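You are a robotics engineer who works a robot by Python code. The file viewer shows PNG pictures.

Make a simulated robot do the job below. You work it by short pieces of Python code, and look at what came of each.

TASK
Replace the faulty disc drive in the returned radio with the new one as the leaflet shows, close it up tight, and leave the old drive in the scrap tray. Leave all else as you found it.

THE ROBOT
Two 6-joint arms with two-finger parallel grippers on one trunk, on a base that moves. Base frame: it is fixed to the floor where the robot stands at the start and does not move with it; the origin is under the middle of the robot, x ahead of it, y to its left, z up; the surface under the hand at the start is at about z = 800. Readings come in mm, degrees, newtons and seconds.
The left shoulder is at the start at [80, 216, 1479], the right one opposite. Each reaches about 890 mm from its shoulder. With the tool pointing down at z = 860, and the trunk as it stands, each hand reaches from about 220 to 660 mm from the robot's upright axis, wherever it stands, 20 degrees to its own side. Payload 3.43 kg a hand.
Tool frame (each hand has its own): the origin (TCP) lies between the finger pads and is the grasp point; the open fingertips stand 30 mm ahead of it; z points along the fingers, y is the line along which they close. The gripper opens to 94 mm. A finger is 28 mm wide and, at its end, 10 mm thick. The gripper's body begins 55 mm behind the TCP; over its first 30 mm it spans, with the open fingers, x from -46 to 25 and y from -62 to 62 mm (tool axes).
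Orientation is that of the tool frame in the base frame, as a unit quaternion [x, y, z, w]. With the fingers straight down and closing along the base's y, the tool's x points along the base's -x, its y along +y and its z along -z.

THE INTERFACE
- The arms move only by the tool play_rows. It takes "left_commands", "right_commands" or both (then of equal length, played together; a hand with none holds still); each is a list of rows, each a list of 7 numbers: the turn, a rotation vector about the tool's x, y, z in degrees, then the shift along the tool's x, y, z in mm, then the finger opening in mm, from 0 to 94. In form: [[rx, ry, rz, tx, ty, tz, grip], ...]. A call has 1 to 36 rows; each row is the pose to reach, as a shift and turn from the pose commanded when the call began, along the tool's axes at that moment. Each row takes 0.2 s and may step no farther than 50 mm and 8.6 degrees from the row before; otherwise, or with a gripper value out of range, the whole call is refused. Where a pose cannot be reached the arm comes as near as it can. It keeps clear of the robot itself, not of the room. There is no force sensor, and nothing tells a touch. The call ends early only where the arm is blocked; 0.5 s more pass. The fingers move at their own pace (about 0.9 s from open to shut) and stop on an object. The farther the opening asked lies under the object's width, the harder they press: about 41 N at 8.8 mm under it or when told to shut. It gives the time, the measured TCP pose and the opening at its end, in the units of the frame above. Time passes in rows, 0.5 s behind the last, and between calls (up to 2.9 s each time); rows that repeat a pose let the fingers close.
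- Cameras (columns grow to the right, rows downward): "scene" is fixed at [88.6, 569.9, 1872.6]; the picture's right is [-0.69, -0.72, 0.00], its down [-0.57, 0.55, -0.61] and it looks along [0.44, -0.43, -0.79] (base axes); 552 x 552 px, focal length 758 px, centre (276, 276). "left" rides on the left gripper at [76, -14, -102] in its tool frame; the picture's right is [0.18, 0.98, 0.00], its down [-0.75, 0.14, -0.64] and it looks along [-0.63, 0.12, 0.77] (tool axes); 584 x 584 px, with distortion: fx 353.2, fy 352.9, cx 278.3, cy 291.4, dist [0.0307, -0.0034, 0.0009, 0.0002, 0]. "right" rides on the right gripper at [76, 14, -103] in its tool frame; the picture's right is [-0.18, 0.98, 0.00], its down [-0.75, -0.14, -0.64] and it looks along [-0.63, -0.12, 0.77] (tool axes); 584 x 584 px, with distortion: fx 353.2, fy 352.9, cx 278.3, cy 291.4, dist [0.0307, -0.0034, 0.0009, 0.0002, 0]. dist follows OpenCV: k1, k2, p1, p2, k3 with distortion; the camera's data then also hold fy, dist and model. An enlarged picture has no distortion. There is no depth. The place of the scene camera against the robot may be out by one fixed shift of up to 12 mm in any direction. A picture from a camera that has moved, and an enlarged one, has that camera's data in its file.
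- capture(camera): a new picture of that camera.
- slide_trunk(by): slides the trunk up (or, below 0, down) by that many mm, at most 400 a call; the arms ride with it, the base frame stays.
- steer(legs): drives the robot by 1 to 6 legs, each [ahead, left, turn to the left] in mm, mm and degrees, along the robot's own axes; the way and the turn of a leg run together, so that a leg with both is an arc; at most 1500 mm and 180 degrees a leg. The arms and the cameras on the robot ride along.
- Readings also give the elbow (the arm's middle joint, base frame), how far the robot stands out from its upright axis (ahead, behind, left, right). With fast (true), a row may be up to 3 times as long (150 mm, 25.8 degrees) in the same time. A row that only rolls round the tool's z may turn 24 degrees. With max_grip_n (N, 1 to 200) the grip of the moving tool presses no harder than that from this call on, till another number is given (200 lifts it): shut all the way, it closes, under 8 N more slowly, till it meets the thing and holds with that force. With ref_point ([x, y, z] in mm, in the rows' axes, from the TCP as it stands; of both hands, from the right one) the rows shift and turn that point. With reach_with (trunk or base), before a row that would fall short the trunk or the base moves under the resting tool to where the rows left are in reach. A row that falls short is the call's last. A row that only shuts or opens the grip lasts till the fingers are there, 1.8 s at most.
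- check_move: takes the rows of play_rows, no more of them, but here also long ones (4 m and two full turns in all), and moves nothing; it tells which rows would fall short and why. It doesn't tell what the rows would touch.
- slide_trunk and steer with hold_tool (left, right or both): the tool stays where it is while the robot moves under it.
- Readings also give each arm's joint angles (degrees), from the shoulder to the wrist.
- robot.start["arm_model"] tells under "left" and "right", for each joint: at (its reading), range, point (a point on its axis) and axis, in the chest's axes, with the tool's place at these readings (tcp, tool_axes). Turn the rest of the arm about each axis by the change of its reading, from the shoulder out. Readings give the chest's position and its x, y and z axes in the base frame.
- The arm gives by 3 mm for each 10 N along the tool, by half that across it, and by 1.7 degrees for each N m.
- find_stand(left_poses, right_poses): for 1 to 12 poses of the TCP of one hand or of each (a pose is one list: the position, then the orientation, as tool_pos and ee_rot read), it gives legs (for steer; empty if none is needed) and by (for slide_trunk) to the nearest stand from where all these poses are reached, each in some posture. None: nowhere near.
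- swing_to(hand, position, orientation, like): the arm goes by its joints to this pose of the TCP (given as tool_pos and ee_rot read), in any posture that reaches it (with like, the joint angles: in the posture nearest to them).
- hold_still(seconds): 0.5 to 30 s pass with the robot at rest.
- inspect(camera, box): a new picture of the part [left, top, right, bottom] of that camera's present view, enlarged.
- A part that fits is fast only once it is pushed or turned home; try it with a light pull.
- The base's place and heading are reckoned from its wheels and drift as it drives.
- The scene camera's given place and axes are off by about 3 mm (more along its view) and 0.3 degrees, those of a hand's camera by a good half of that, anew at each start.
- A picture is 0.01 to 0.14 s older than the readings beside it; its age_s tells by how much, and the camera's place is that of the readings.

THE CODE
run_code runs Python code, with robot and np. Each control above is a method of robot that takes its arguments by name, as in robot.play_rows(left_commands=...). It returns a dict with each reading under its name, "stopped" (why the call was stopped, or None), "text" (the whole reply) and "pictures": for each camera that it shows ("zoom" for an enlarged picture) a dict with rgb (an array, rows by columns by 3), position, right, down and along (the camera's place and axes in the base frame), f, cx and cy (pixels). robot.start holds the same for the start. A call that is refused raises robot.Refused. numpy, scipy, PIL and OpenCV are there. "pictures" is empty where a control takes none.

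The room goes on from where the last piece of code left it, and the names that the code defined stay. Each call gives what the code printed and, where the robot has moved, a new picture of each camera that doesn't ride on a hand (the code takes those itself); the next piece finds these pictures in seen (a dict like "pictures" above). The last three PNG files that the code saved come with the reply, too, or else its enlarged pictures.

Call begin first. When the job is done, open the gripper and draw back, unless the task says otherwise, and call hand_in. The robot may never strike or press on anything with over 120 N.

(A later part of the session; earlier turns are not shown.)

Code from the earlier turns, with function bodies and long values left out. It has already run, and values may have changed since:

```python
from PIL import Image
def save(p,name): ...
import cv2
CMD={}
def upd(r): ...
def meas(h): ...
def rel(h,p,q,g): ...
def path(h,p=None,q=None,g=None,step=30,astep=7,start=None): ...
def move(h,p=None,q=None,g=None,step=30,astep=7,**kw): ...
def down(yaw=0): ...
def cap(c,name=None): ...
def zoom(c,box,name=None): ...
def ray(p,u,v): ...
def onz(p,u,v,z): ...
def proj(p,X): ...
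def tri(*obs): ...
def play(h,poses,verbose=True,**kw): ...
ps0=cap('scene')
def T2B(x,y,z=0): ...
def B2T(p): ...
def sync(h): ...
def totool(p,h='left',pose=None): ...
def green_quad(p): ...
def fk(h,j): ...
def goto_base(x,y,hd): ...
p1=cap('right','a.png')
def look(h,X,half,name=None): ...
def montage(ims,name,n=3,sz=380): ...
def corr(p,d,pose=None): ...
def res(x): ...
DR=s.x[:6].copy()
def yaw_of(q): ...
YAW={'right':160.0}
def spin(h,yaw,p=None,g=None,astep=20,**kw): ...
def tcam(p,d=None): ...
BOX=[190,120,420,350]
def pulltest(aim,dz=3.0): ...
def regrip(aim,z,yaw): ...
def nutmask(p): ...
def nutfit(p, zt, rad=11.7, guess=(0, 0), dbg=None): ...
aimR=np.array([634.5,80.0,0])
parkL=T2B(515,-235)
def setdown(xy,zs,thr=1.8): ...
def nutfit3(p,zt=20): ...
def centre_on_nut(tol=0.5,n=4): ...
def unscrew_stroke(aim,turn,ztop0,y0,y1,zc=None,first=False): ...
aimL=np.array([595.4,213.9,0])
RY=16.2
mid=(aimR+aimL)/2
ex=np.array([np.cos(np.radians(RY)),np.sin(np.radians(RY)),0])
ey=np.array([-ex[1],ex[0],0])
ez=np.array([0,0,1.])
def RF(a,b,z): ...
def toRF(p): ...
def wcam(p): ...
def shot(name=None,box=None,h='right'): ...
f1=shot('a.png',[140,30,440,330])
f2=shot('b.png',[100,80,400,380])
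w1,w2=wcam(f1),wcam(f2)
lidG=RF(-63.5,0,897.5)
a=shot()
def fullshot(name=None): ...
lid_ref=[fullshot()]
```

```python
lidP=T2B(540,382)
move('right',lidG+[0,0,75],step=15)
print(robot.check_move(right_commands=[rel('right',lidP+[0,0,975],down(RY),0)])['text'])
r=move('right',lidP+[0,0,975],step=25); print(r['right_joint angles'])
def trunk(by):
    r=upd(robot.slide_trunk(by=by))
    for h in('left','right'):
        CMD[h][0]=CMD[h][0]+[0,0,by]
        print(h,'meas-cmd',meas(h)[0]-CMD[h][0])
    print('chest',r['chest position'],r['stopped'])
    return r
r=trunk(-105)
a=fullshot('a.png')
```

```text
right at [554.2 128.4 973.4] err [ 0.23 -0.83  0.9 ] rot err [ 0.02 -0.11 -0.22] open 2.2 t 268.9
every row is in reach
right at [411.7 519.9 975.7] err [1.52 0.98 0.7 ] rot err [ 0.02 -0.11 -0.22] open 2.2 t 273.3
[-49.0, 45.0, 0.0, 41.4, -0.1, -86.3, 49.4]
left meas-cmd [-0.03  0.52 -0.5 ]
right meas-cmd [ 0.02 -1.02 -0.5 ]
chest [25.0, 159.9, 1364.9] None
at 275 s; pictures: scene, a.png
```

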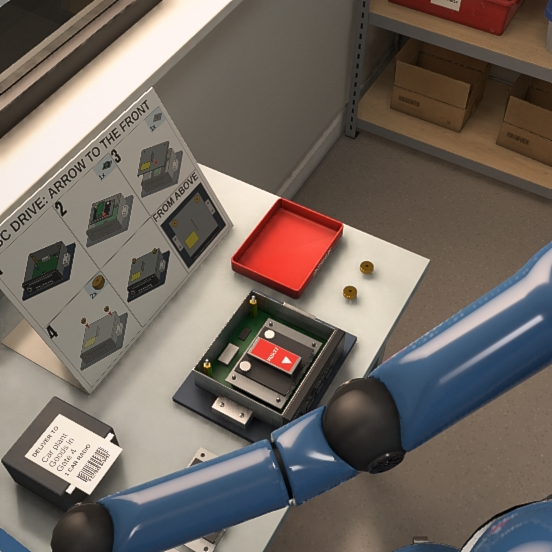

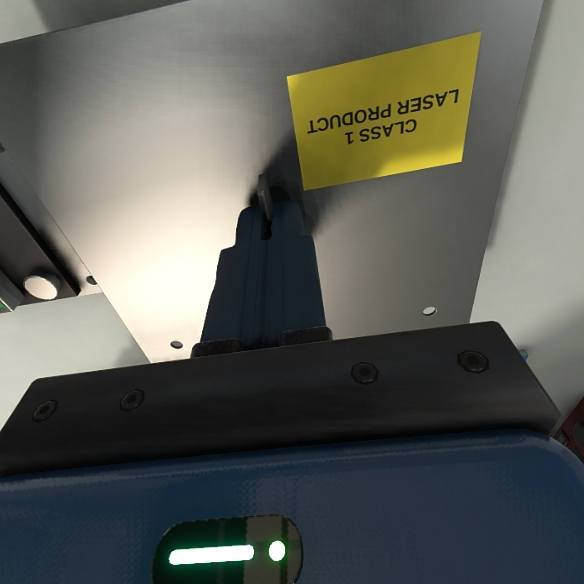

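```python
w=wcam(a); print('drive hole',B2T(onz(w,91,279,804)),'lid edge',B2T(onz(w,80,262,870-32.5)))
print(robot.check_move(right_commands=[rel('right',lidP+[0,0,836],down(RY),0)])['text'])
move('right',lidP+[0,0,852],step=6)
b=fullshot()
zz=setdown(lidP,[848,845,843,841,839,837],2.2); print(zz)
c=fullshot('a.png')
```

```text
drive hole [572.09 262.18 804.  ] lid edge [540.76 289.64 837.5 ]
every row is in reach
right at [411.8 517.3 852.4] err [ 1.62 -1.62  0.4 ] rot err [ 0.02 -0.11 -0.22] open 2.2 t 276.2
right at [411.1 519.6 847.7] err [ 0.92  0.68 -0.3 ] rot err [ 0.02 -0.11 -0.22] open 2.2 t 276.7
right at [411.  518.  845.4] err [ 0.82 -0.92  0.4 ] rot err [ 0.02 -0.11 -0.22] open 2.2 t 277.3
right at [411.4 517.7 843.6] err [ 1.22 -1.22  0.6 ] rot err [ 0.02 -0.11 -0.22] open 2.2 t 277.8
right at [411.2 517.9 843.5] err [ 1.02 -1.02  2.5 ] rot err [ 0.02 -0.11 -0.22] open 2.2 t 278.2
841
at 278 s; pictures: scene, a.png
```

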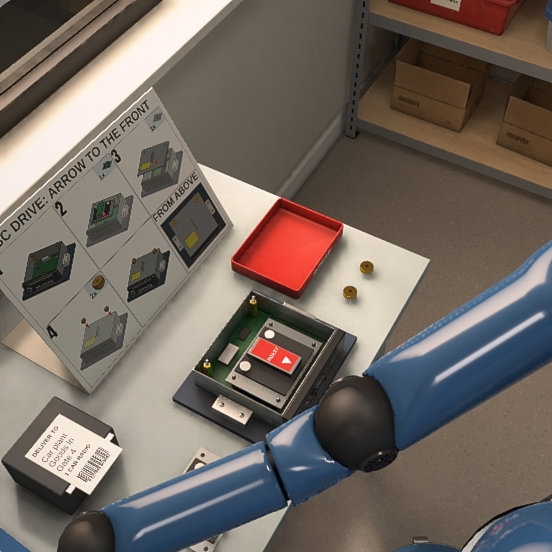

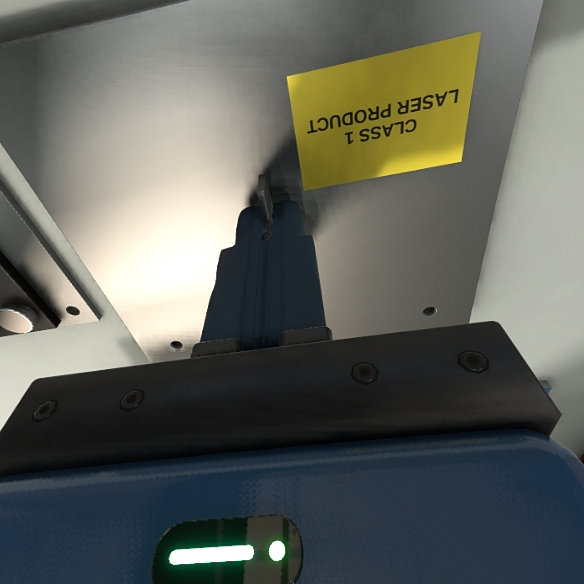

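```python
move('right',lidP+[0,0,842.5])
lid_table_ref=fullshot()
move('right',g=30)
move('right',lidP+[0,0,880],step=12)
sc1=zoom('scene',[185,275,345,435],'c.png')
trunk(80)
move('right',RF(-70,0,950),g=70,step=40)
o1=shot('a.png',[90,0,490,400])
move('right',RF(-120,0,935),step=40)
o2=shot('b.png',[90,30,490,430])
```

```text
right at [411.2 517.9 843.5] err [ 1.02 -1.02  1.  ] rot err [ 0.02 -0.11 -0.22] open 2.2 t 278.6
right at [410.7 518.4 842.4] err [ 0.52 -0.52 -0.1 ] rot err [ 0.02 -0.11 -0.22] open 30.3 t 279.4
right at [411.6 518.  879.1] err [ 1.42 -0.92 -0.9 ] rot err [ 0.02 -0.11 -0.22] open 30.3 t 280.8
left meas-cmd [ 0.87  1.42 -0.9 ]
right meas-cmd [ 2.22 -0.72 -0.6 ]
chest [23.7, 159.4, 1438.3] None
right at [549.2 127.3 948. ] err [ 1.47 -0.12 -2.  ] rot err [ 0.02 -0.11 -0.22] open 70.0 t 285.5
right at [499.9 113.7 933.8] err [ 0.19  0.23 -1.2 ] rot err [ 0.03 -0.23 -0.22] open 70.0 t 286.5
at 287 s; pictures: scene, c.png, a.png, b.png
```

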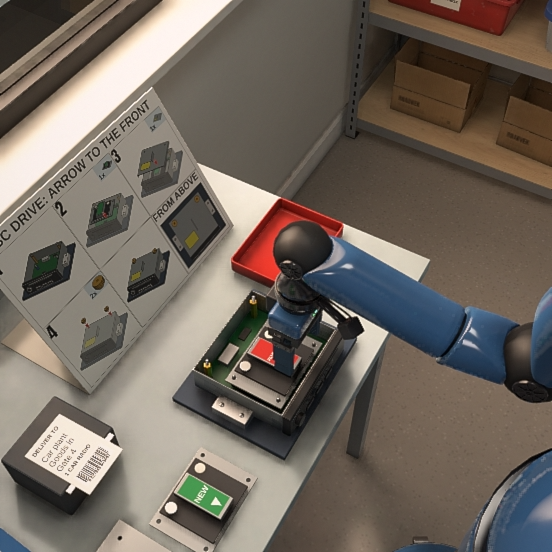

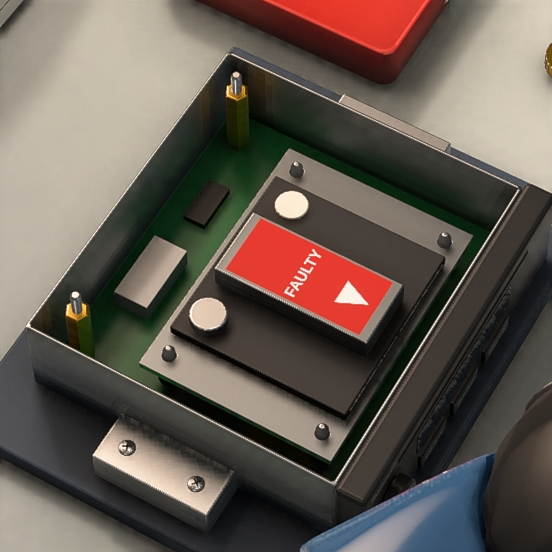

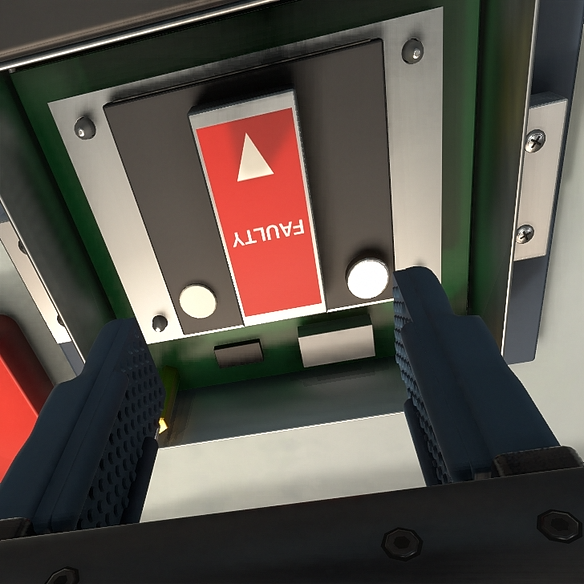

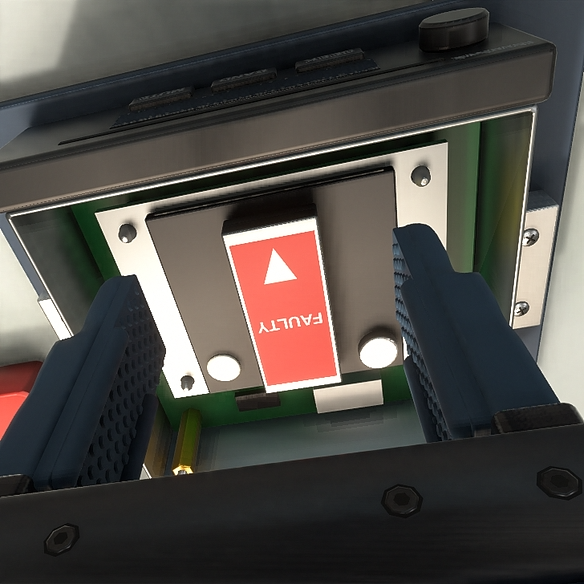

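```python
w1,w2=wcam(o1),wcam(o2)
OO={}
for n,a,b in [('r1',(196,129),(229,246)),('r2',(292,108),(315,230)),('r3',(320,304),(336,377)),('r4',(248,316),(267,386)),('tip',(248,132),(274,249)),('p1',(48,103),(95,213)),('p2',(443,7),(448,141)),('disc',(198,301),(224,368)),('knob',(367,279),(379,353)),('pin1',(82,131),(125,238)),('pin2',(414,55),(423,182))]:
    X,e=tri((w1,*a),(w2,*b)); OO[n]=toRF(X); print(n,toRF(X),e)
print((OO['r1']+OO['r2']+OO['r3']+OO['r4'])/4)
```

```text
r1 [-115.38  -16.4   859.84] [0.23 0.23]
r2 [-115.11   15.48  858.99] [0.29 0.29]
r3 [-44.4   14.82 857.88] [0.31 0.31]
r4 [-44.04 -16.17 856.65] [0.95 0.95]
tip [-111.4    -0.08  860.52] [0.52 0.52]
p1 [-130.14  -68.08  840.81] [0.02 0.02]
p2 [-130.39   67.31  839.06] [0.6 0.6]
disc [-49.36 -36.86 845.31] [0.1 0.1]
knob [-47.44  35.41 849.16] [0.27 0.27]
pin1 [-120.4   -58.08  846.57] [0.08 0.08]
pin2 [-120.32   56.57  846.77] [0.44 0.44]
[-79.73  -0.57 858.34]
at 287 s; pictures: none, as the robot has not moved
```

```python
drvG=RF(-80,-0.2,0)
move('right',drvG+[0,0,920],g=54)
move('right',drvG+[0,0,886],step=8)
DB=[60,30,500,470]
a=shot('a.png',DB)
zz=setdown(drvG,[880,877,875,873,871.5],2.2); print(zz)
b=shot('b.png',DB)
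```

```text
right at [538.5 124.9 920. ] err [0.32 0.46 0.  ] rot err [ 0.02 -0.11 -0.22] open 54.5 t 287.6
right at [538.3 124.8 885.7] err [ 0.12  0.36 -0.3 ] rot err [ 0.02 -0.11 -0.22] open 54.5 t 289.1
right at [538.8 125.  878.9] err [ 0.62  0.56 -1.1 ] rot err [ 0.02 -0.11 -0.22] open 54.5 t 289.7
right at [539.5 124.8 876.1] err [ 1.32  0.36 -0.9 ] rot err [ 0.02 -0.11 -0.22] open 54.5 t 290.3
right at [539.4 124.8 874.6] err [ 1.22  0.36 -0.4 ] rot err [ 0.02 -0.11 -0.22] open 54.5 t 290.7
right at [539.7 125.9 872.9] err [ 1.52  1.46 -0.1 ] rot err [ 0.02 -0.11 -0.22] open 54.5 t 291.2
right at [539.7 125.9 872.9] err [1.52 1.46 1.4 ] rot err [ 0.03 -0.23 -0.22] open 54.5 t 291.6
None
at 292 s; pictures: scene, a.png, b.png
```

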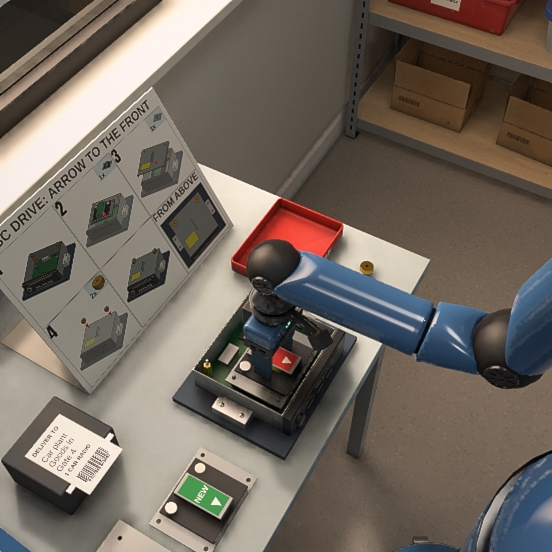

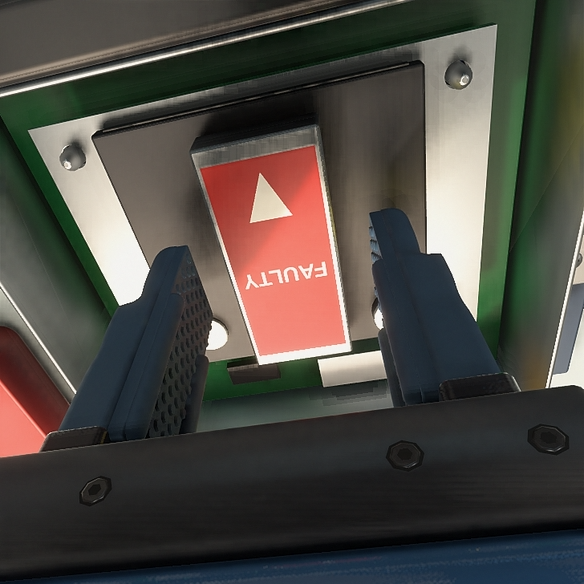

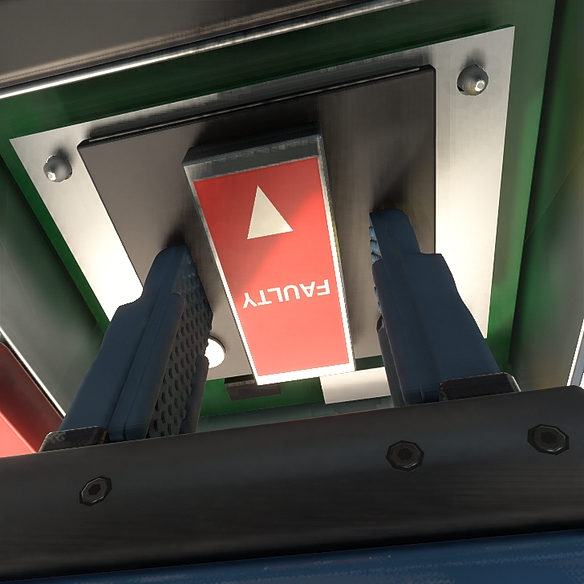

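```python
move('right',drvG+[0,0,877],verbose=False)
move('right',drvG+[0,0,875])
move('right',g=0)
play('right',[tuple(CMD['right'])]*2)
old_ref=[shot(None,DB)]
for z in (879,884,890,900,925):
    move('right',drvG+[0,0,z],step=3 if z<910 else 10); old_ref.append(shot(None,DB))
montage(old_ref,'a.png')
save(old_ref[0],'b.png')
```

```text
right at [539.1 124.9 874.2] err [ 0.92  0.46 -0.8 ] rot err [ 0.02 -0.11 -0.22] open 54.5 t 292.9
right at [539.4 125.1 873.9] err [ 1.22  0.66 -1.1 ] rot err [ 0.02 -0.11 -0.22] open 35.5 t 293.6
right at [539.4 125.1 873.9] err [ 1.22  0.66 -1.1 ] rot err [ 0.02 -0.11 -0.22] open 35.3 t 294.1
right at [540.2 124.5 877.5] err [ 2.02  0.06 -1.5 ] rot err [ 0.02 -0.11 -0.22] open 35.3 t 294.9
right at [539.4 123.7 883.8] err [ 1.22 -0.74 -0.2 ] rot err [ 0.02 -0.11 -0.22] open 35.3 t 295.6
right at [540.6 125.6 889.2] err [ 2.42  1.16 -0.8 ] rot err [ 0.02 -0.11 -0.22] open 35.3 t 296.4
right at [539.7 125.5 899.7] err [ 1.52  1.06 -0.3 ] rot err [ 0.02 -0.11 -0.22] open 35.3 t 297.4
right at [539.  124.7 924.6] err [ 0.82  0.26 -0.4 ] rot err [ 0.02 -0.11 -0.22] open 35.3 t 298.4
at 298 s; pictures: scene, a.png, b.png
```

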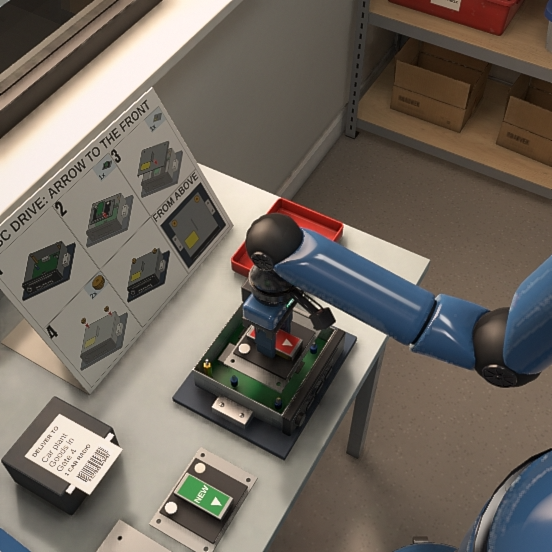

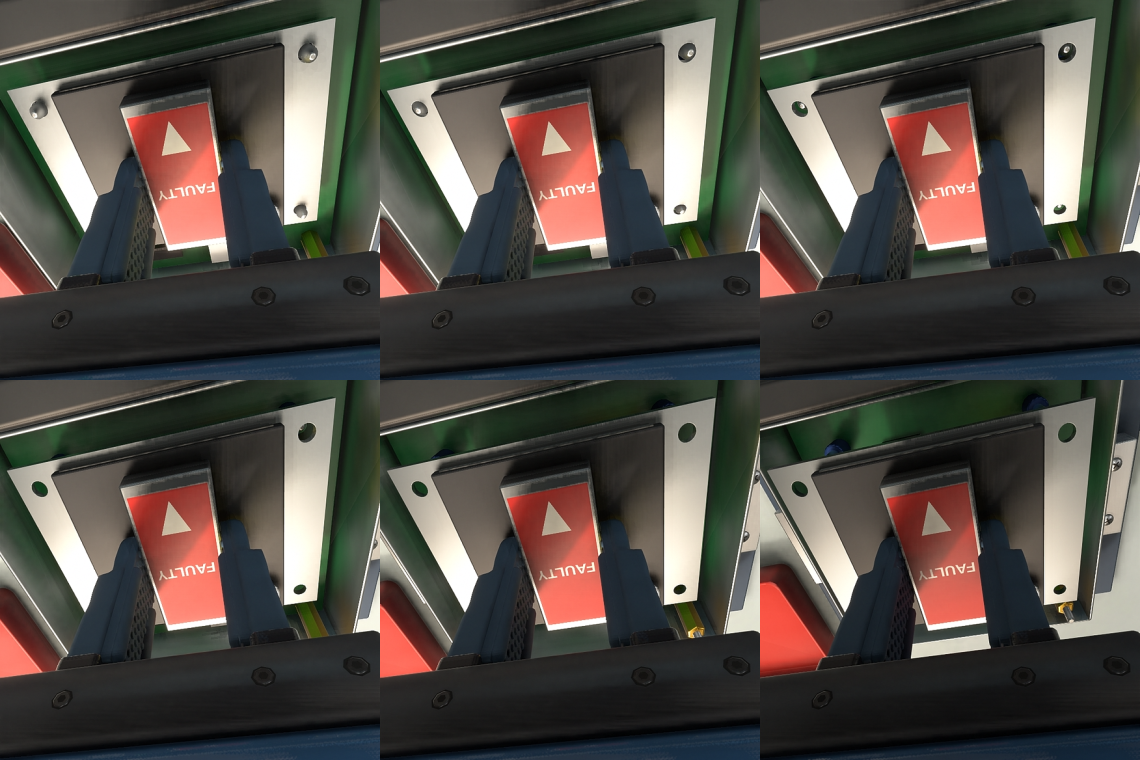

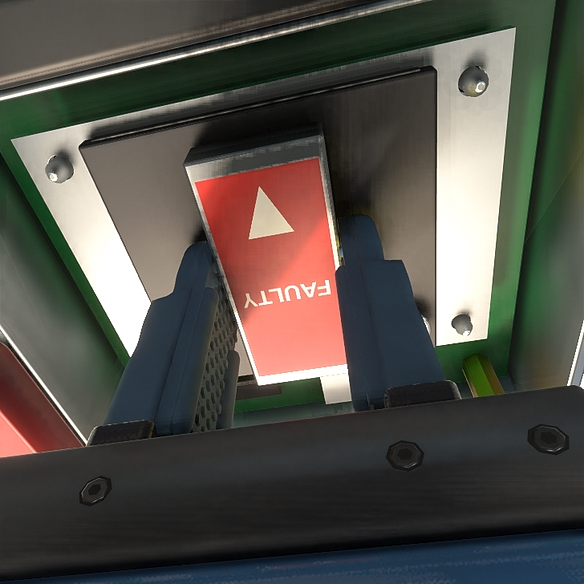

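```python
move('right',drvG+[0,0,955],step=15)
zt_=zoom('scene',[222,185,352,315],'a.png')
off=(np.r_[aimR[:2],879.2]-onz(ps0,253.5,295.5,879.2)+np.r_[aimL[:2],879.2]-onz(ps0,206.7,359.3,879.2))/2; print(off)
def scam(p):
    o=dict(p); o['position']=np.array(p['position'])+off; return o
p1c=corr(p1,DR)
for n,a,b in [('FL',(297,293),(201,124)),('BL',(232,261),(243,279))]:
    X,e=tri((scam(ps0),*a),(p1c,*b)); print(n,B2T(X),e)
for n,a in [('FL',(297,294)),('BL',(231,261)),('BR',(281,197)),('FR',(344,227))]: print(n,B2T(onz(scam(ps0),*a,825)))
```

```text
right at [539.1 125.1 954.8] err [ 0.92  0.66 -0.2 ] rot err [ 0.02 -0.11 -0.22] open 35.3 t 299.2
[-4.24 -9.61 -0.  ]
FL [ 585.1  -170.24  836.24] [1.44 1.44]
BL [ 720.21 -175.74  836.65] [1.29 1.29]
FL [ 589.28 -175.5   825.  ]
BL [ 725.95 -181.48  825.  ]
BR [ 725.44 -361.46  825.  ]
FR [ 587.46 -352.55  825.  ]
at 299 s; pictures: scene, a.png
```

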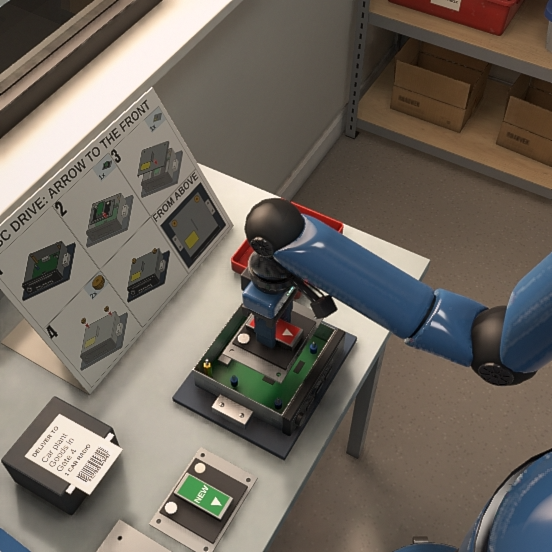

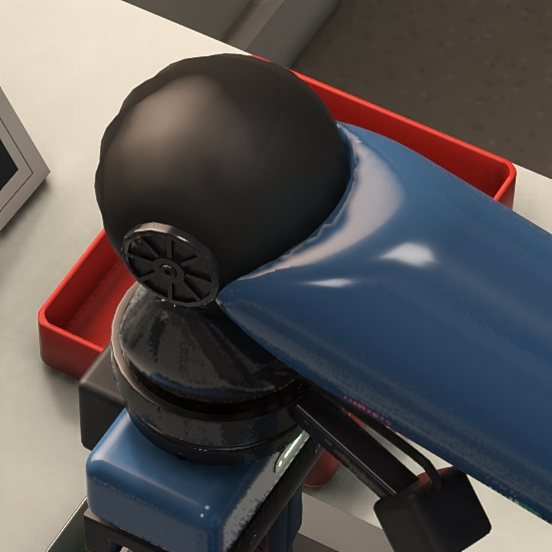

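```python
cs=np.array([onz(scam(ps0),*a,832) for a in [(297,294),(231,261),(281,197),(344,227)]]); trayC=cs.mean(0); trayC[2]=0; print(B2T(trayC))
print(robot.check_move(right_commands=[rel('right',trayC+[0,0,842],down(14),0)])['text'])
move('right',trayC+[0,0,950],down(14),step=30); YAW['right']=14
move('right',trayC+[0,0,882],step=15)
a=fullshot('a.png')
zt_=zoom('scene',[222,185,352,315],'b.png')
```

```text
[ 654.24 -262.53    0.  ]
every row is in reach
right at [704.3 -67.6 951.1] err [ 2.56 -0.47  1.1 ] rot err [-0.23 -0.03  0.14] open 35.3 t 301.6
right at [705.6 -68.  882.6] err [ 3.86 -0.87  0.6 ] rot err [-0.21 -0.14  0.01] open 35.3 t 303.0
at 303 s; pictures: scene, a.png, b.png
```

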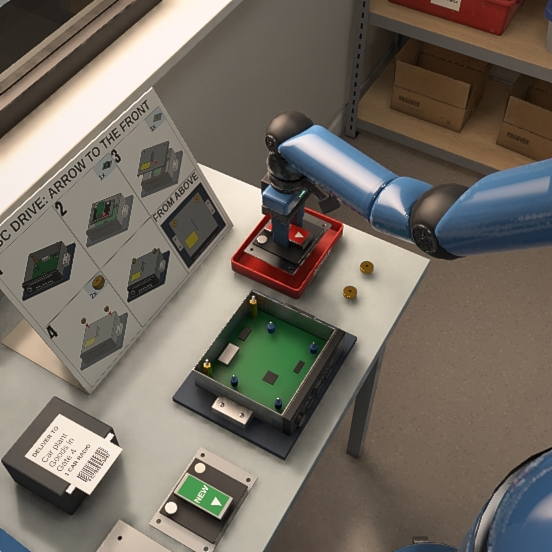

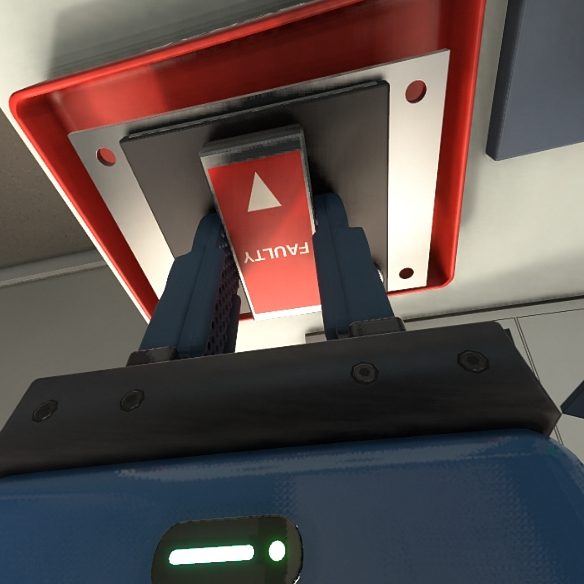

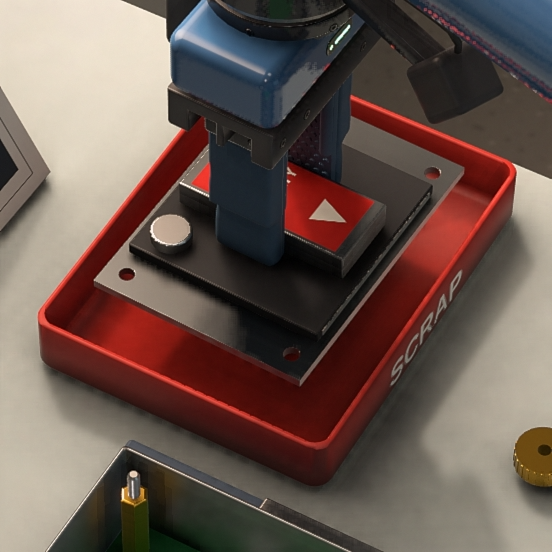

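```python
w=tcam(a)
for n,uv in dict(FR=(10,98),BL=(453,287),left=(487,0),front=(330,4)).items(): print(n,onz(w,*uv,882-832))
trayC2=trayC+T2B(-2,0)
move('right',trayC2+[0,0,858],step=8)
zz=setdown(trayC2,[852,848,846,844,842,840,838],2.0); print(zz)
b=fullshot('a.png')
zt_=zoom('scene',[222,185,352,315],'b.png')
```

```text
FR [ 63.73 -90.45  50.  ]
BL [-65.29  87.3   50.  ]
left [59.39 82.99 50.  ]
front [68.76 32.5  50.  ]
right at [699.9 -67.8 857.2] err [ 0.07 -0.11 -0.8 ] rot err [-0.23 -0.03  0.01] open 35.3 t 304.4
right at [700.5 -68.1 852. ] err [ 0.67 -0.41  0.  ] rot err [-0.23 -0.03  0.01] open 35.3 t 305.2
right at [701.7 -68.5 848.3] err [ 1.87 -0.81  0.3 ] rot err [-0.21 -0.14  0.01] open 35.3 t 305.8
right at [700.9 -68.5 845.3] err [ 1.07 -0.81 -0.7 ] rot err [-0.23 -0.03  0.01] open 35.3 t 306.4
right at [701.2 -67.2 844.8] err [1.37 0.49 0.8 ] rot err [-0.23 -0.03  0.01] open 35.3 t 307.0
right at [701.5 -67.1 844.6] err [1.67 0.59 2.6 ] rot err [-0.11 -0.01  0.14] open 35.3 t 307.5
842
at 307 s; pictures: scene, a.png, b.png
```

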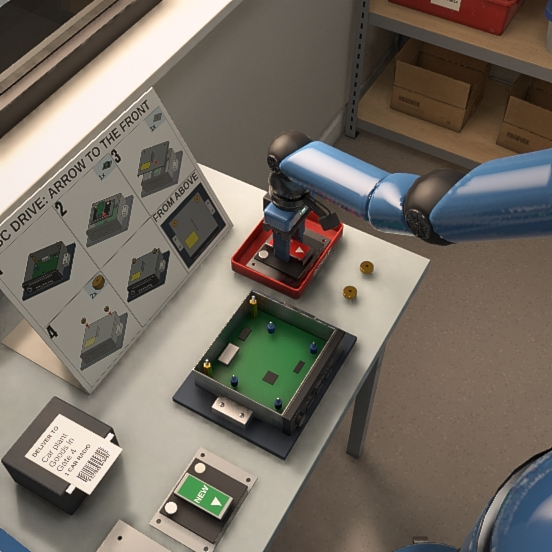

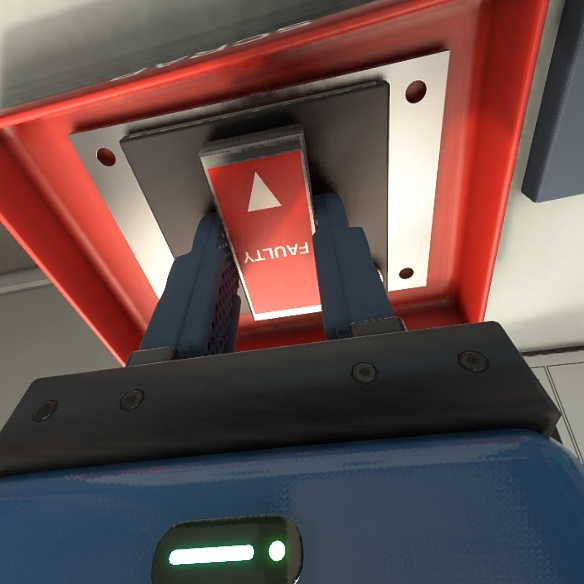

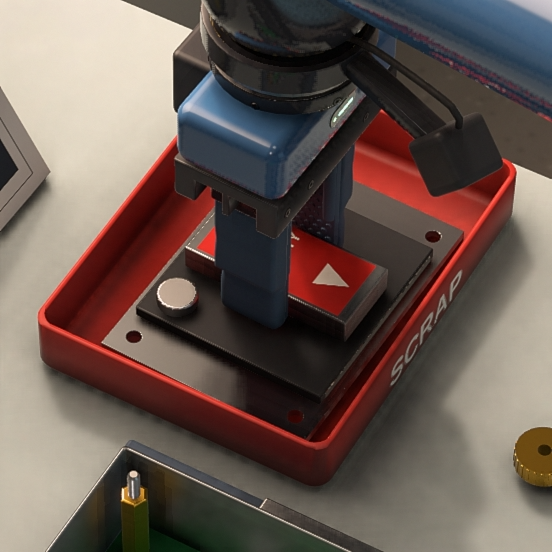

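```python
move('right',trayC2+[0,0,844],verbose=False)
move('right',g=56)
move('right',trayC2+[0,0,945],step=20)
YAW['right']=RY
move('right',drvG+[0,0,945],down(RY),step=40)
e1=shot('a.png',[90,0,490,400])
newP=T2B(537,200)
move('right',newP+[0,0,940],step=40)
move('right',newP+[0,0,880],step=20)
n1=shot('b.png',DB)
```

```text
right at [701.3 -67.6 844.6] err [1.47 0.09 0.6 ] rot err [-0.11 -0.01  0.14] open 56.4 t 308.6
right at [699.5 -66.6 945.9] err [-0.33  1.09  0.9 ] rot err [ 0.13 -0.1   0.01] open 56.4 t 310.4
right at [540.1 124.2 946.7] err [ 1.92 -0.24  1.7 ] rot err [0.   0.   0.01] open 56.4 t 312.3
right at [459.5 341.5 938.2] err [ 0.82 -1.98 -1.8 ] rot err [0.   0.   0.01] open 56.4 t 314.1
right at [461.3 343.7 878.2] err [ 2.62  0.22 -1.8 ] rot err [0.11 0.02 0.01] open 56.4 t 315.3
at 315 s; pictures: scene, a.png, b.png
```

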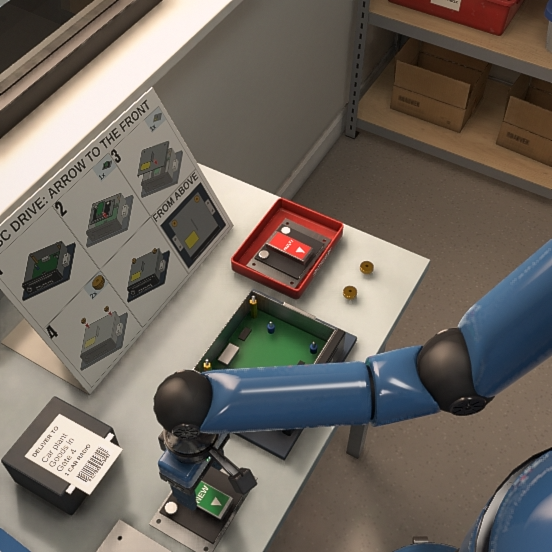

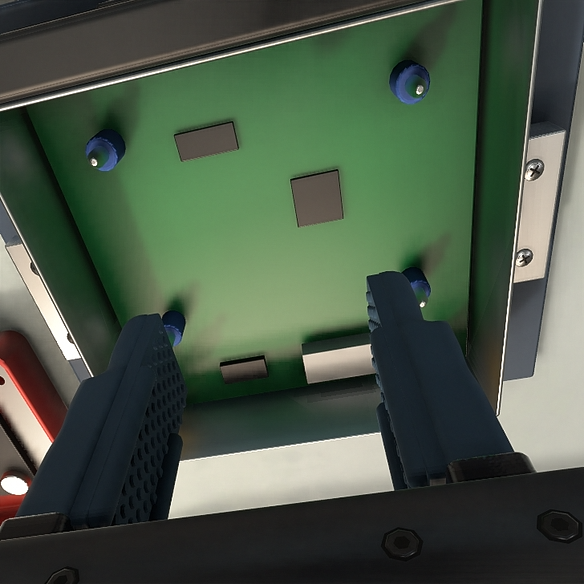

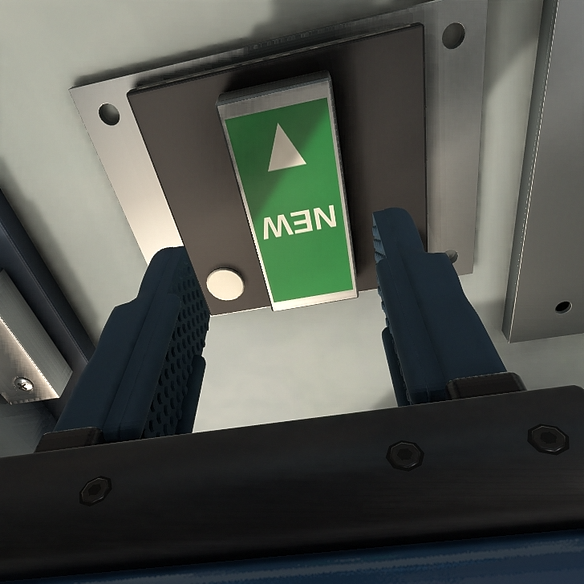

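```python
w=tcam(n1)
def pair(w,a,b,L):
    # two points on one level at a known distance L: their place in the tool frame
    A,B=onz(w,*a,40),onz(w,*b,40); o=w['position']; k=L/np.linalg.norm(A-B)
    A,B=o+(A-o)*k,o+(B-o)*k; d=B-A
    return (A+B)/2, np.degrees(np.arctan2(d[0],d[1]))
print('new holes',pair(w,(109,114),(453.5,35.5),114))
print('new label',pair(w,(225,120),(327,98),31), onz(w,280,123,55), onz(w,276,302,55),onz(w,353,289,55))
save(old_ref[4],'a.png')
wo=tcam(old_ref[4])
print('old holes',pair(wo,(61,167),(472,80),114))
```

```text
new holes (array([45.42,  4.85, 70.61]), np.float64(0.33306065422568926))
new label (array([40.44,  5.11, 50.12]), np.float64(0.18429280623429053)) [35.18  5.34 55.  ] [-30.55 -10.02  55.  ] [-30.22  21.1   55.  ]
old holes (array([41.16,  0.08, 33.46]), np.float64(0.1551815840100102))
at 315 s; pictures: a.png
```

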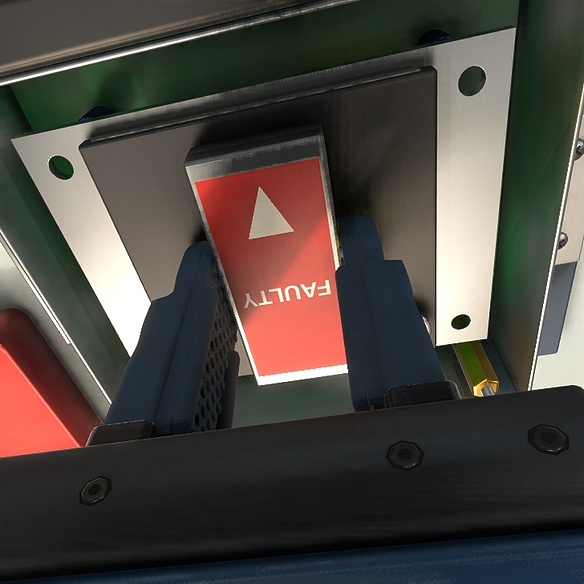

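```python
def tshift(dx,dy,z=None,**kw):
    p=CMD['right'][0]+CMD['right'][1].apply([dx,dy,0])
    if z is not None: p[2]=z
    return move('right',p,**kw)
tshift(4.3,4.8,862,step=10)
tshift(0,0,842.5,step=5)
n2=shot('a.png',DB)
```

```text
right at [455.2 346.5 862.4] err [ 1.99 -0.39  0.4 ] rot err [0.   0.   0.01] open 56.4 t 316.1
right at [455.9 347.5 841.5] err [ 2.69  0.61 -1.  ] rot err [0.   0.   0.01] open 56.4 t 317.3
at 317 s; pictures: scene, a.png
```

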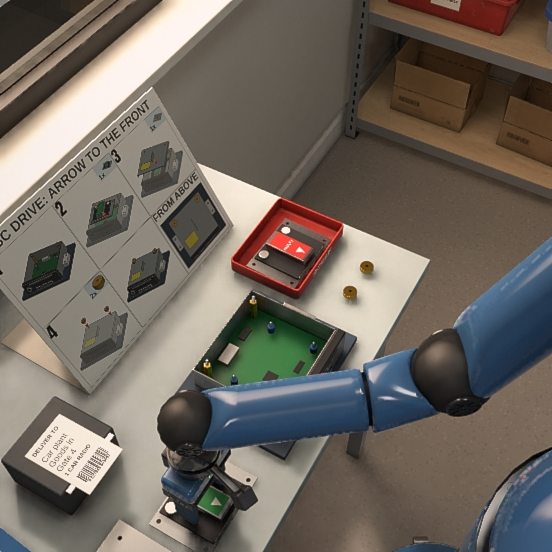

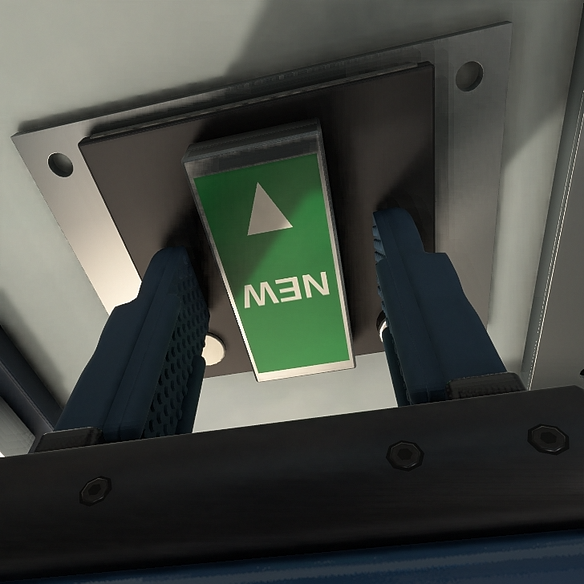

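```python
move('right',g=0)
play('right',[tuple(CMD['right'])]*2)
tshift(0,0,940,step=15)
move('right',drvG+[0,0,940],step=25)
move('right',drvG+[0,0,900],step=10)
n3=shot('a.png',DB)
ov=(np.asarray(n3['rgb']).astype(float)*0.5+np.asarray(old_ref[4]['rgb'])*0.5).astype(np.uint8); Image.fromarray(ov).save('b.png')
```

```text
right at [455.7 347.2 841.7] err [ 2.49  0.31 -0.8 ] rot err [0.   0.   0.01] open 35.2 t 319.1
right at [455.6 347.2 841.7] err [ 2.39  0.31 -0.8 ] rot err [0.   0.   0.01] open 35.2 t 319.6
right at [455.7 346.7 940.2] err [ 2.49 -0.19  0.2 ] rot err [0.   0.   0.01] open 35.2 t 321.6
right at [539.7 124.6 941.9] err [1.52 0.16 1.9 ] rot err [0.   0.   0.01] open 35.2 t 324.1
right at [538.5 124.  900.9] err [ 0.32 -0.44  0.9 ] rot err [0.   0.   0.01] open 35.2 t 325.3
at 325 s; pictures: scene, a.png, b.png
```

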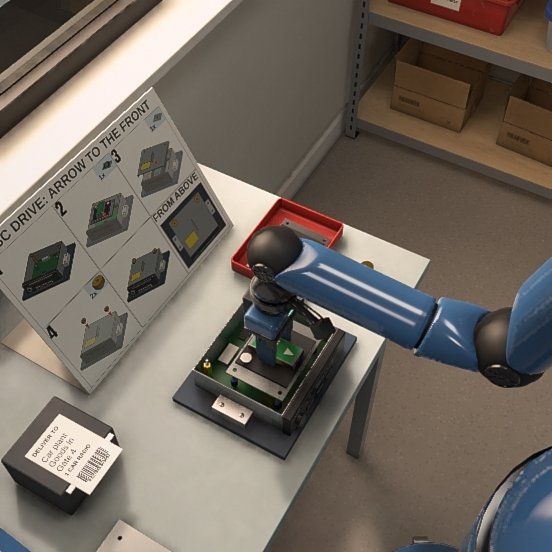

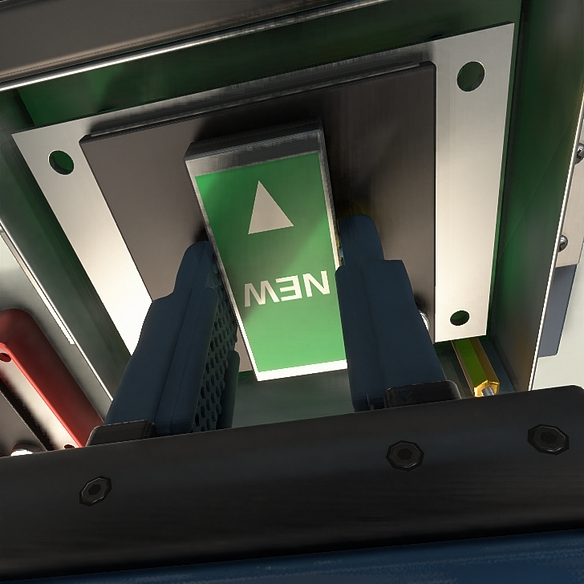

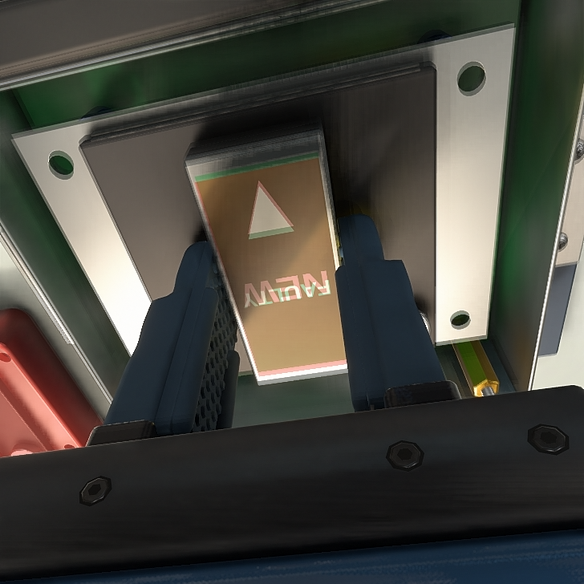

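```python
drvN=drvG+ex*1.3
move('right',drvN+[0,0,890],step=4)
a=shot(None,DB)
move('right',drvN+[0,0,884.5],step=3)
b=shot('a.png',DB)
save(old_ref[2],'b.png')
```

```text
right at [540.  124.6 890.5] err [ 0.57 -0.2   0.5 ] rot err [0.   0.   0.01] open 35.2 t 326.3
right at [539.2 124.8 885.1] err [-0.23 -0.    0.6 ] rot err [0.   0.   0.01] open 35.2 t 327.0
at 327 s; pictures: scene, a.png, b.png
```

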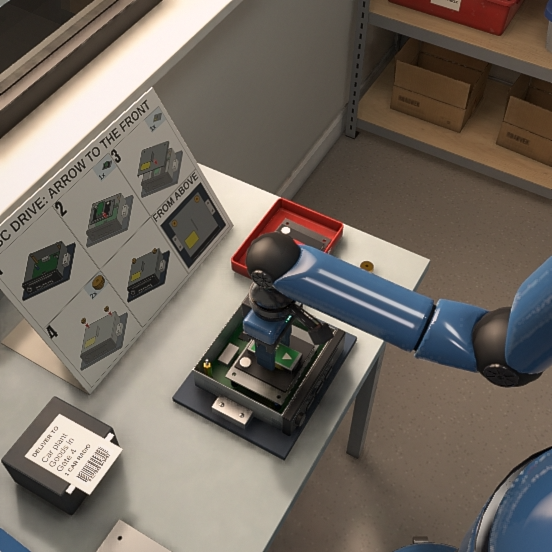

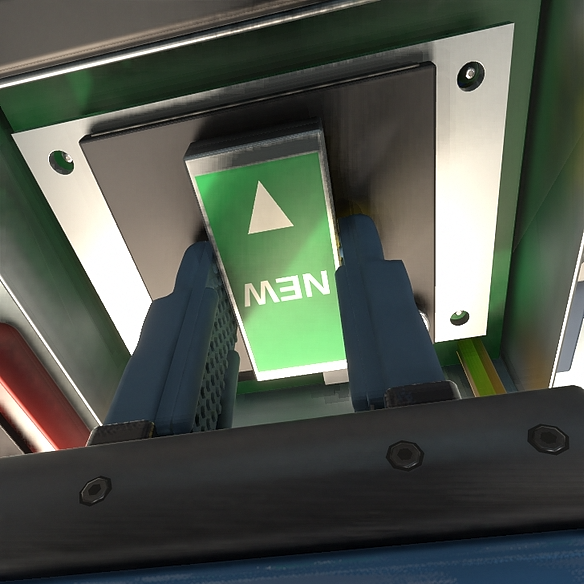

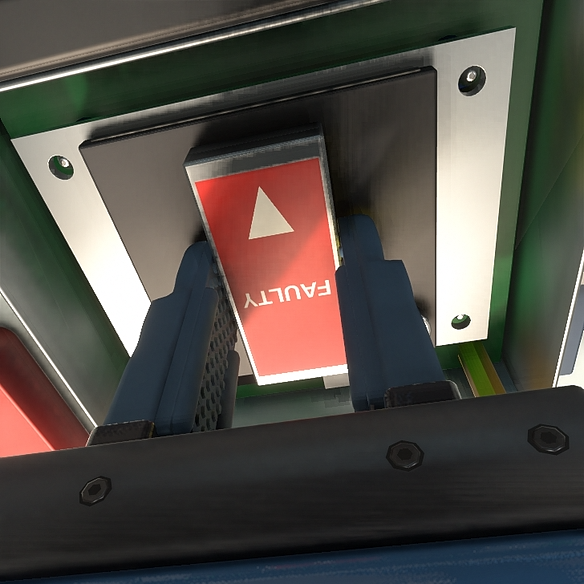

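```python
ims=[]
for z in (881,878,875.5,873,870.5):
    move('right',drvN+[0,0,z],step=2); ims.append(shot(None,DB))
    if meas('right')[0][2]-z>4.5: break
save(ims[-1],'a.png')
```

```text
right at [541.2 126.  881.5] err [1.77 1.2  0.5 ] rot err [0.11 0.02 0.01] open 35.2 t 327.8
right at [540.2 124.4 878.9] err [ 0.77 -0.4   0.9 ] rot err [0.   0.   0.01] open 35.2 t 328.4
right at [540.7 125.2 875.1] err [ 1.27  0.4  -0.4 ] rot err [0.   0.   0.01] open 35.2 t 329.1
right at [540.5 125.2 875. ] err [1.07 0.4  2.  ] rot err [0.   0.   0.01] open 35.2 t 329.6
right at [540.5 125.2 875. ] err [1.07 0.4  4.5 ] rot err [0.   0.   0.01] open 35.2 t 330.1
at 330 s; pictures: scene, a.png
```

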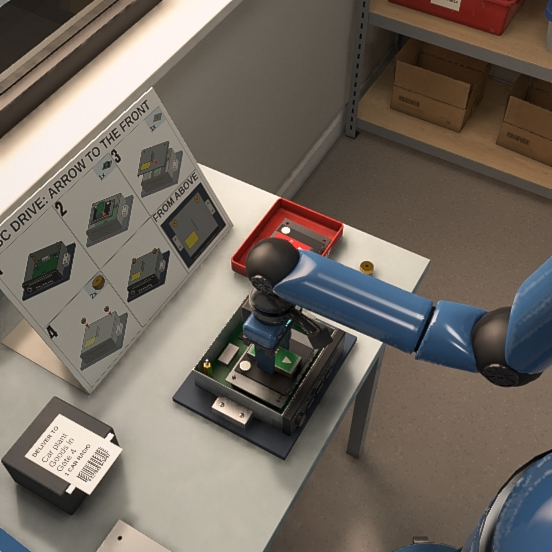

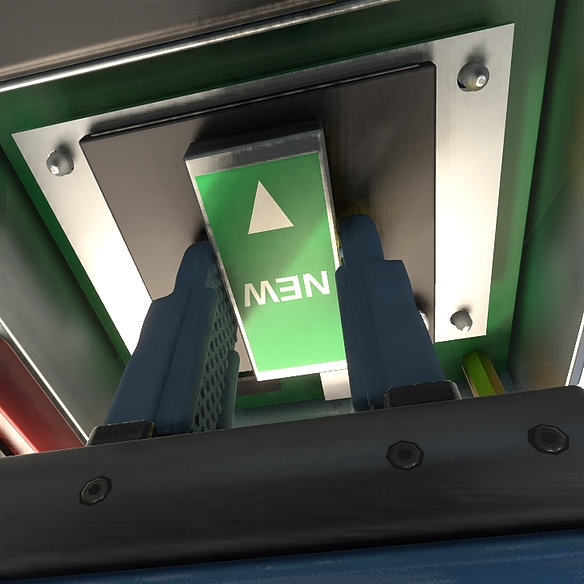

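```python
move('right',drvN+[0,0,874.5],verbose=False)
move('right',g=54)
move('right',drvN+[0,0,905],step=10)
move('right',RF(-70,0,950),g=70,step=20)
o3=shot(None,[90,0,490,400])
move('right',lidP+[0,0,955],g=30,step=40)
trunk(-80)
sc2=zoom('scene',[185,275,345,435],'a.png')
ov=(np.asarray(sc1['rgb']).astype(float)*0.5+np.asarray(sc2['rgb'])*0.5).astype(np.uint8); Image.fromarray(ov).save('b.png')
save(o3,'c.png')
```

```text
right at [540.8 125.4 874.7] err [1.37 0.6  0.2 ] rot err [0.   0.   0.01] open 54.5 t 331.4
right at [542.1 124.5 904.4] err [ 2.67 -0.3  -0.6 ] rot err [0.   0.   0.01] open 54.5 t 333.3
right at [549.3 126.4 952.1] err [ 1.57 -1.02  2.1 ] rot err [0.   0.   0.01] open 70.1 t 334.3
right at [411.6 517.2 954.6] err [ 1.42 -1.72 -0.4 ] rot err [-0.11 -0.02  0.01] open 30.3 t 337.1
left meas-cmd [0.07 0.82 0.9 ]
right meas-cmd [3.62 0.08 0.4 ]
chest [24.4, 159.2, 1361.7] None
at 339 s; pictures: scene, a.png, b.png, c.png
```

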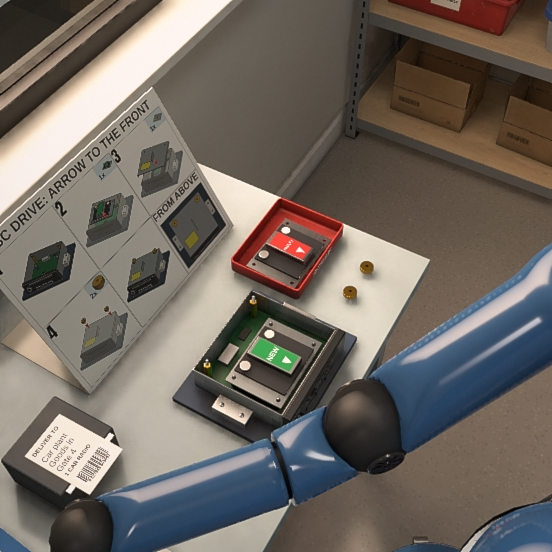

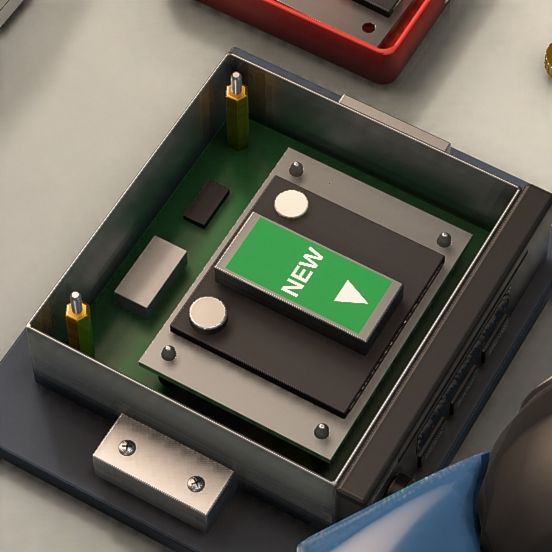

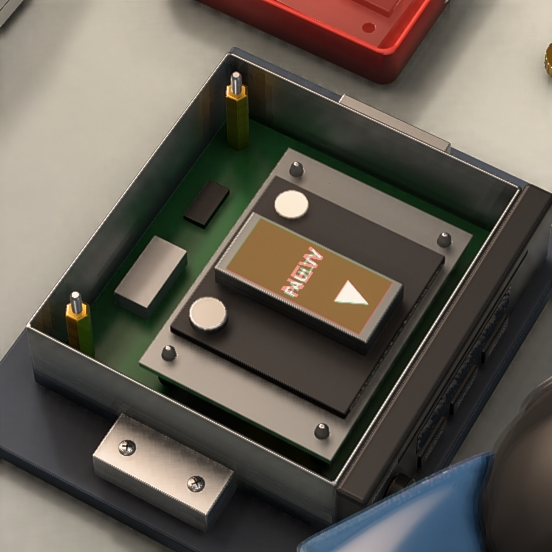

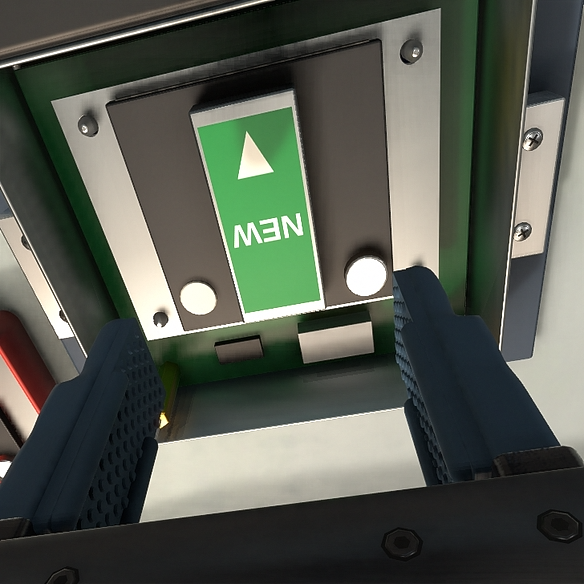

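```python
def track(A,B,u,v,h=18):
    a=cv2.cvtColor(np.asarray(A['rgb']).astype(np.uint8),cv2.COLOR_RGB2GRAY).astype(np.float32)
    b=cv2.cvtColor(np.asarray(B['rgb']).astype(np.uint8),cv2.COLOR_RGB2GRAY).astype(np.float32)
    u,v=int(u),int(v); s=10
    T=a[v-h:v+h+1,u-h:u+h+1]; I=cv2.copyMakeBorder(b,s,s,s,s,cv2.BORDER_REPLICATE)[v-h:v+h+1+2*s,u-h:u+h+1+2*s]
    m=cv2.matchTemplate(I,T,cv2.TM_CCOEFF_NORMED); j,i=np.unravel_index(m.argmax(),m.shape)
    def sub(a,b,c): return 0.5*(a-c)/(a-2*b+c)
    if min(i,j)==0 or max(i,j)==2*s: return None,0
    return np.array([i-s+sub(*m[j,i-1:i+2]),j-s+sub(*m[j-1:j+2,i])]),m.max()
for n,uv in dict(disc=(291,205),knob=(208,315),c1=(140,362),c2=(470,236),c3=(345,414),chip=(150,262),screw=(127,447),stud=(236,85)).items(): print('scene',n,track(sc1,sc2,*uv))
for n,uv in dict(disc=(198,301),knob=(367,279),c1=(50,104),c2=(440,22),c3=(383,40),c4=(104,106),chip=(238,353),chip2=(300,345),screw=(535,141),screw2=(525,234),rimL=(20,68)).items(): print('hand',n,track(o1,o3,*uv))
```

```text
scene disc (array([-0.28, -1.04]), np.float32(0.9940359))
scene knob (array([-0.24, -1.1 ]), np.float32(0.9870315))
scene c1 (array([-0.79, -0.93]), np.float32(0.9593065))
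scene c2 (array([-0.08, -0.27]), np.float32(0.9659772))
scene c3 (array([-0.47, -2.  ]), np.float32(0.8402223))
scene chip (array([-0.04, -0.03]), np.float32(0.9994091))
scene screw (array([ 0.02, -0.03]), np.float32(0.97669923))
scene stud (array([0., 0.]), np.float32(0.99922776))
hand disc (array([ 0.5 , -3.17]), np.float32(0.9718342))
hand knob (array([-1.44, -2.67]), np.float32(0.9570267))
hand c1 (array([ 3.29, -1.87]), np.float32(0.99117273))
hand c2 (array([-2.08,  1.36]), np.float32(0.9808313))
hand c3 (array([-1.45,  0.8 ]), np.float32(0.9681449))
hand c4 (array([ 2.94, -1.56]), np.float32(0.9580644))
hand chip (array([ 1.35, -3.96]), np.float32(0.9935588))
hand chip2 (array([-0.1 , -3.74]), np.float32(0.9924055))
hand screw (array([-2.72, -1.37]), np.float32(0.8994634))
hand screw2 (array([-2.32, -2.71]), np.float32(0.9082297))
hand rimL (array([ 3.12, -3.03]), np.float32(0.98911536))
at 339 s; pictures: none, as the robot has not moved
```

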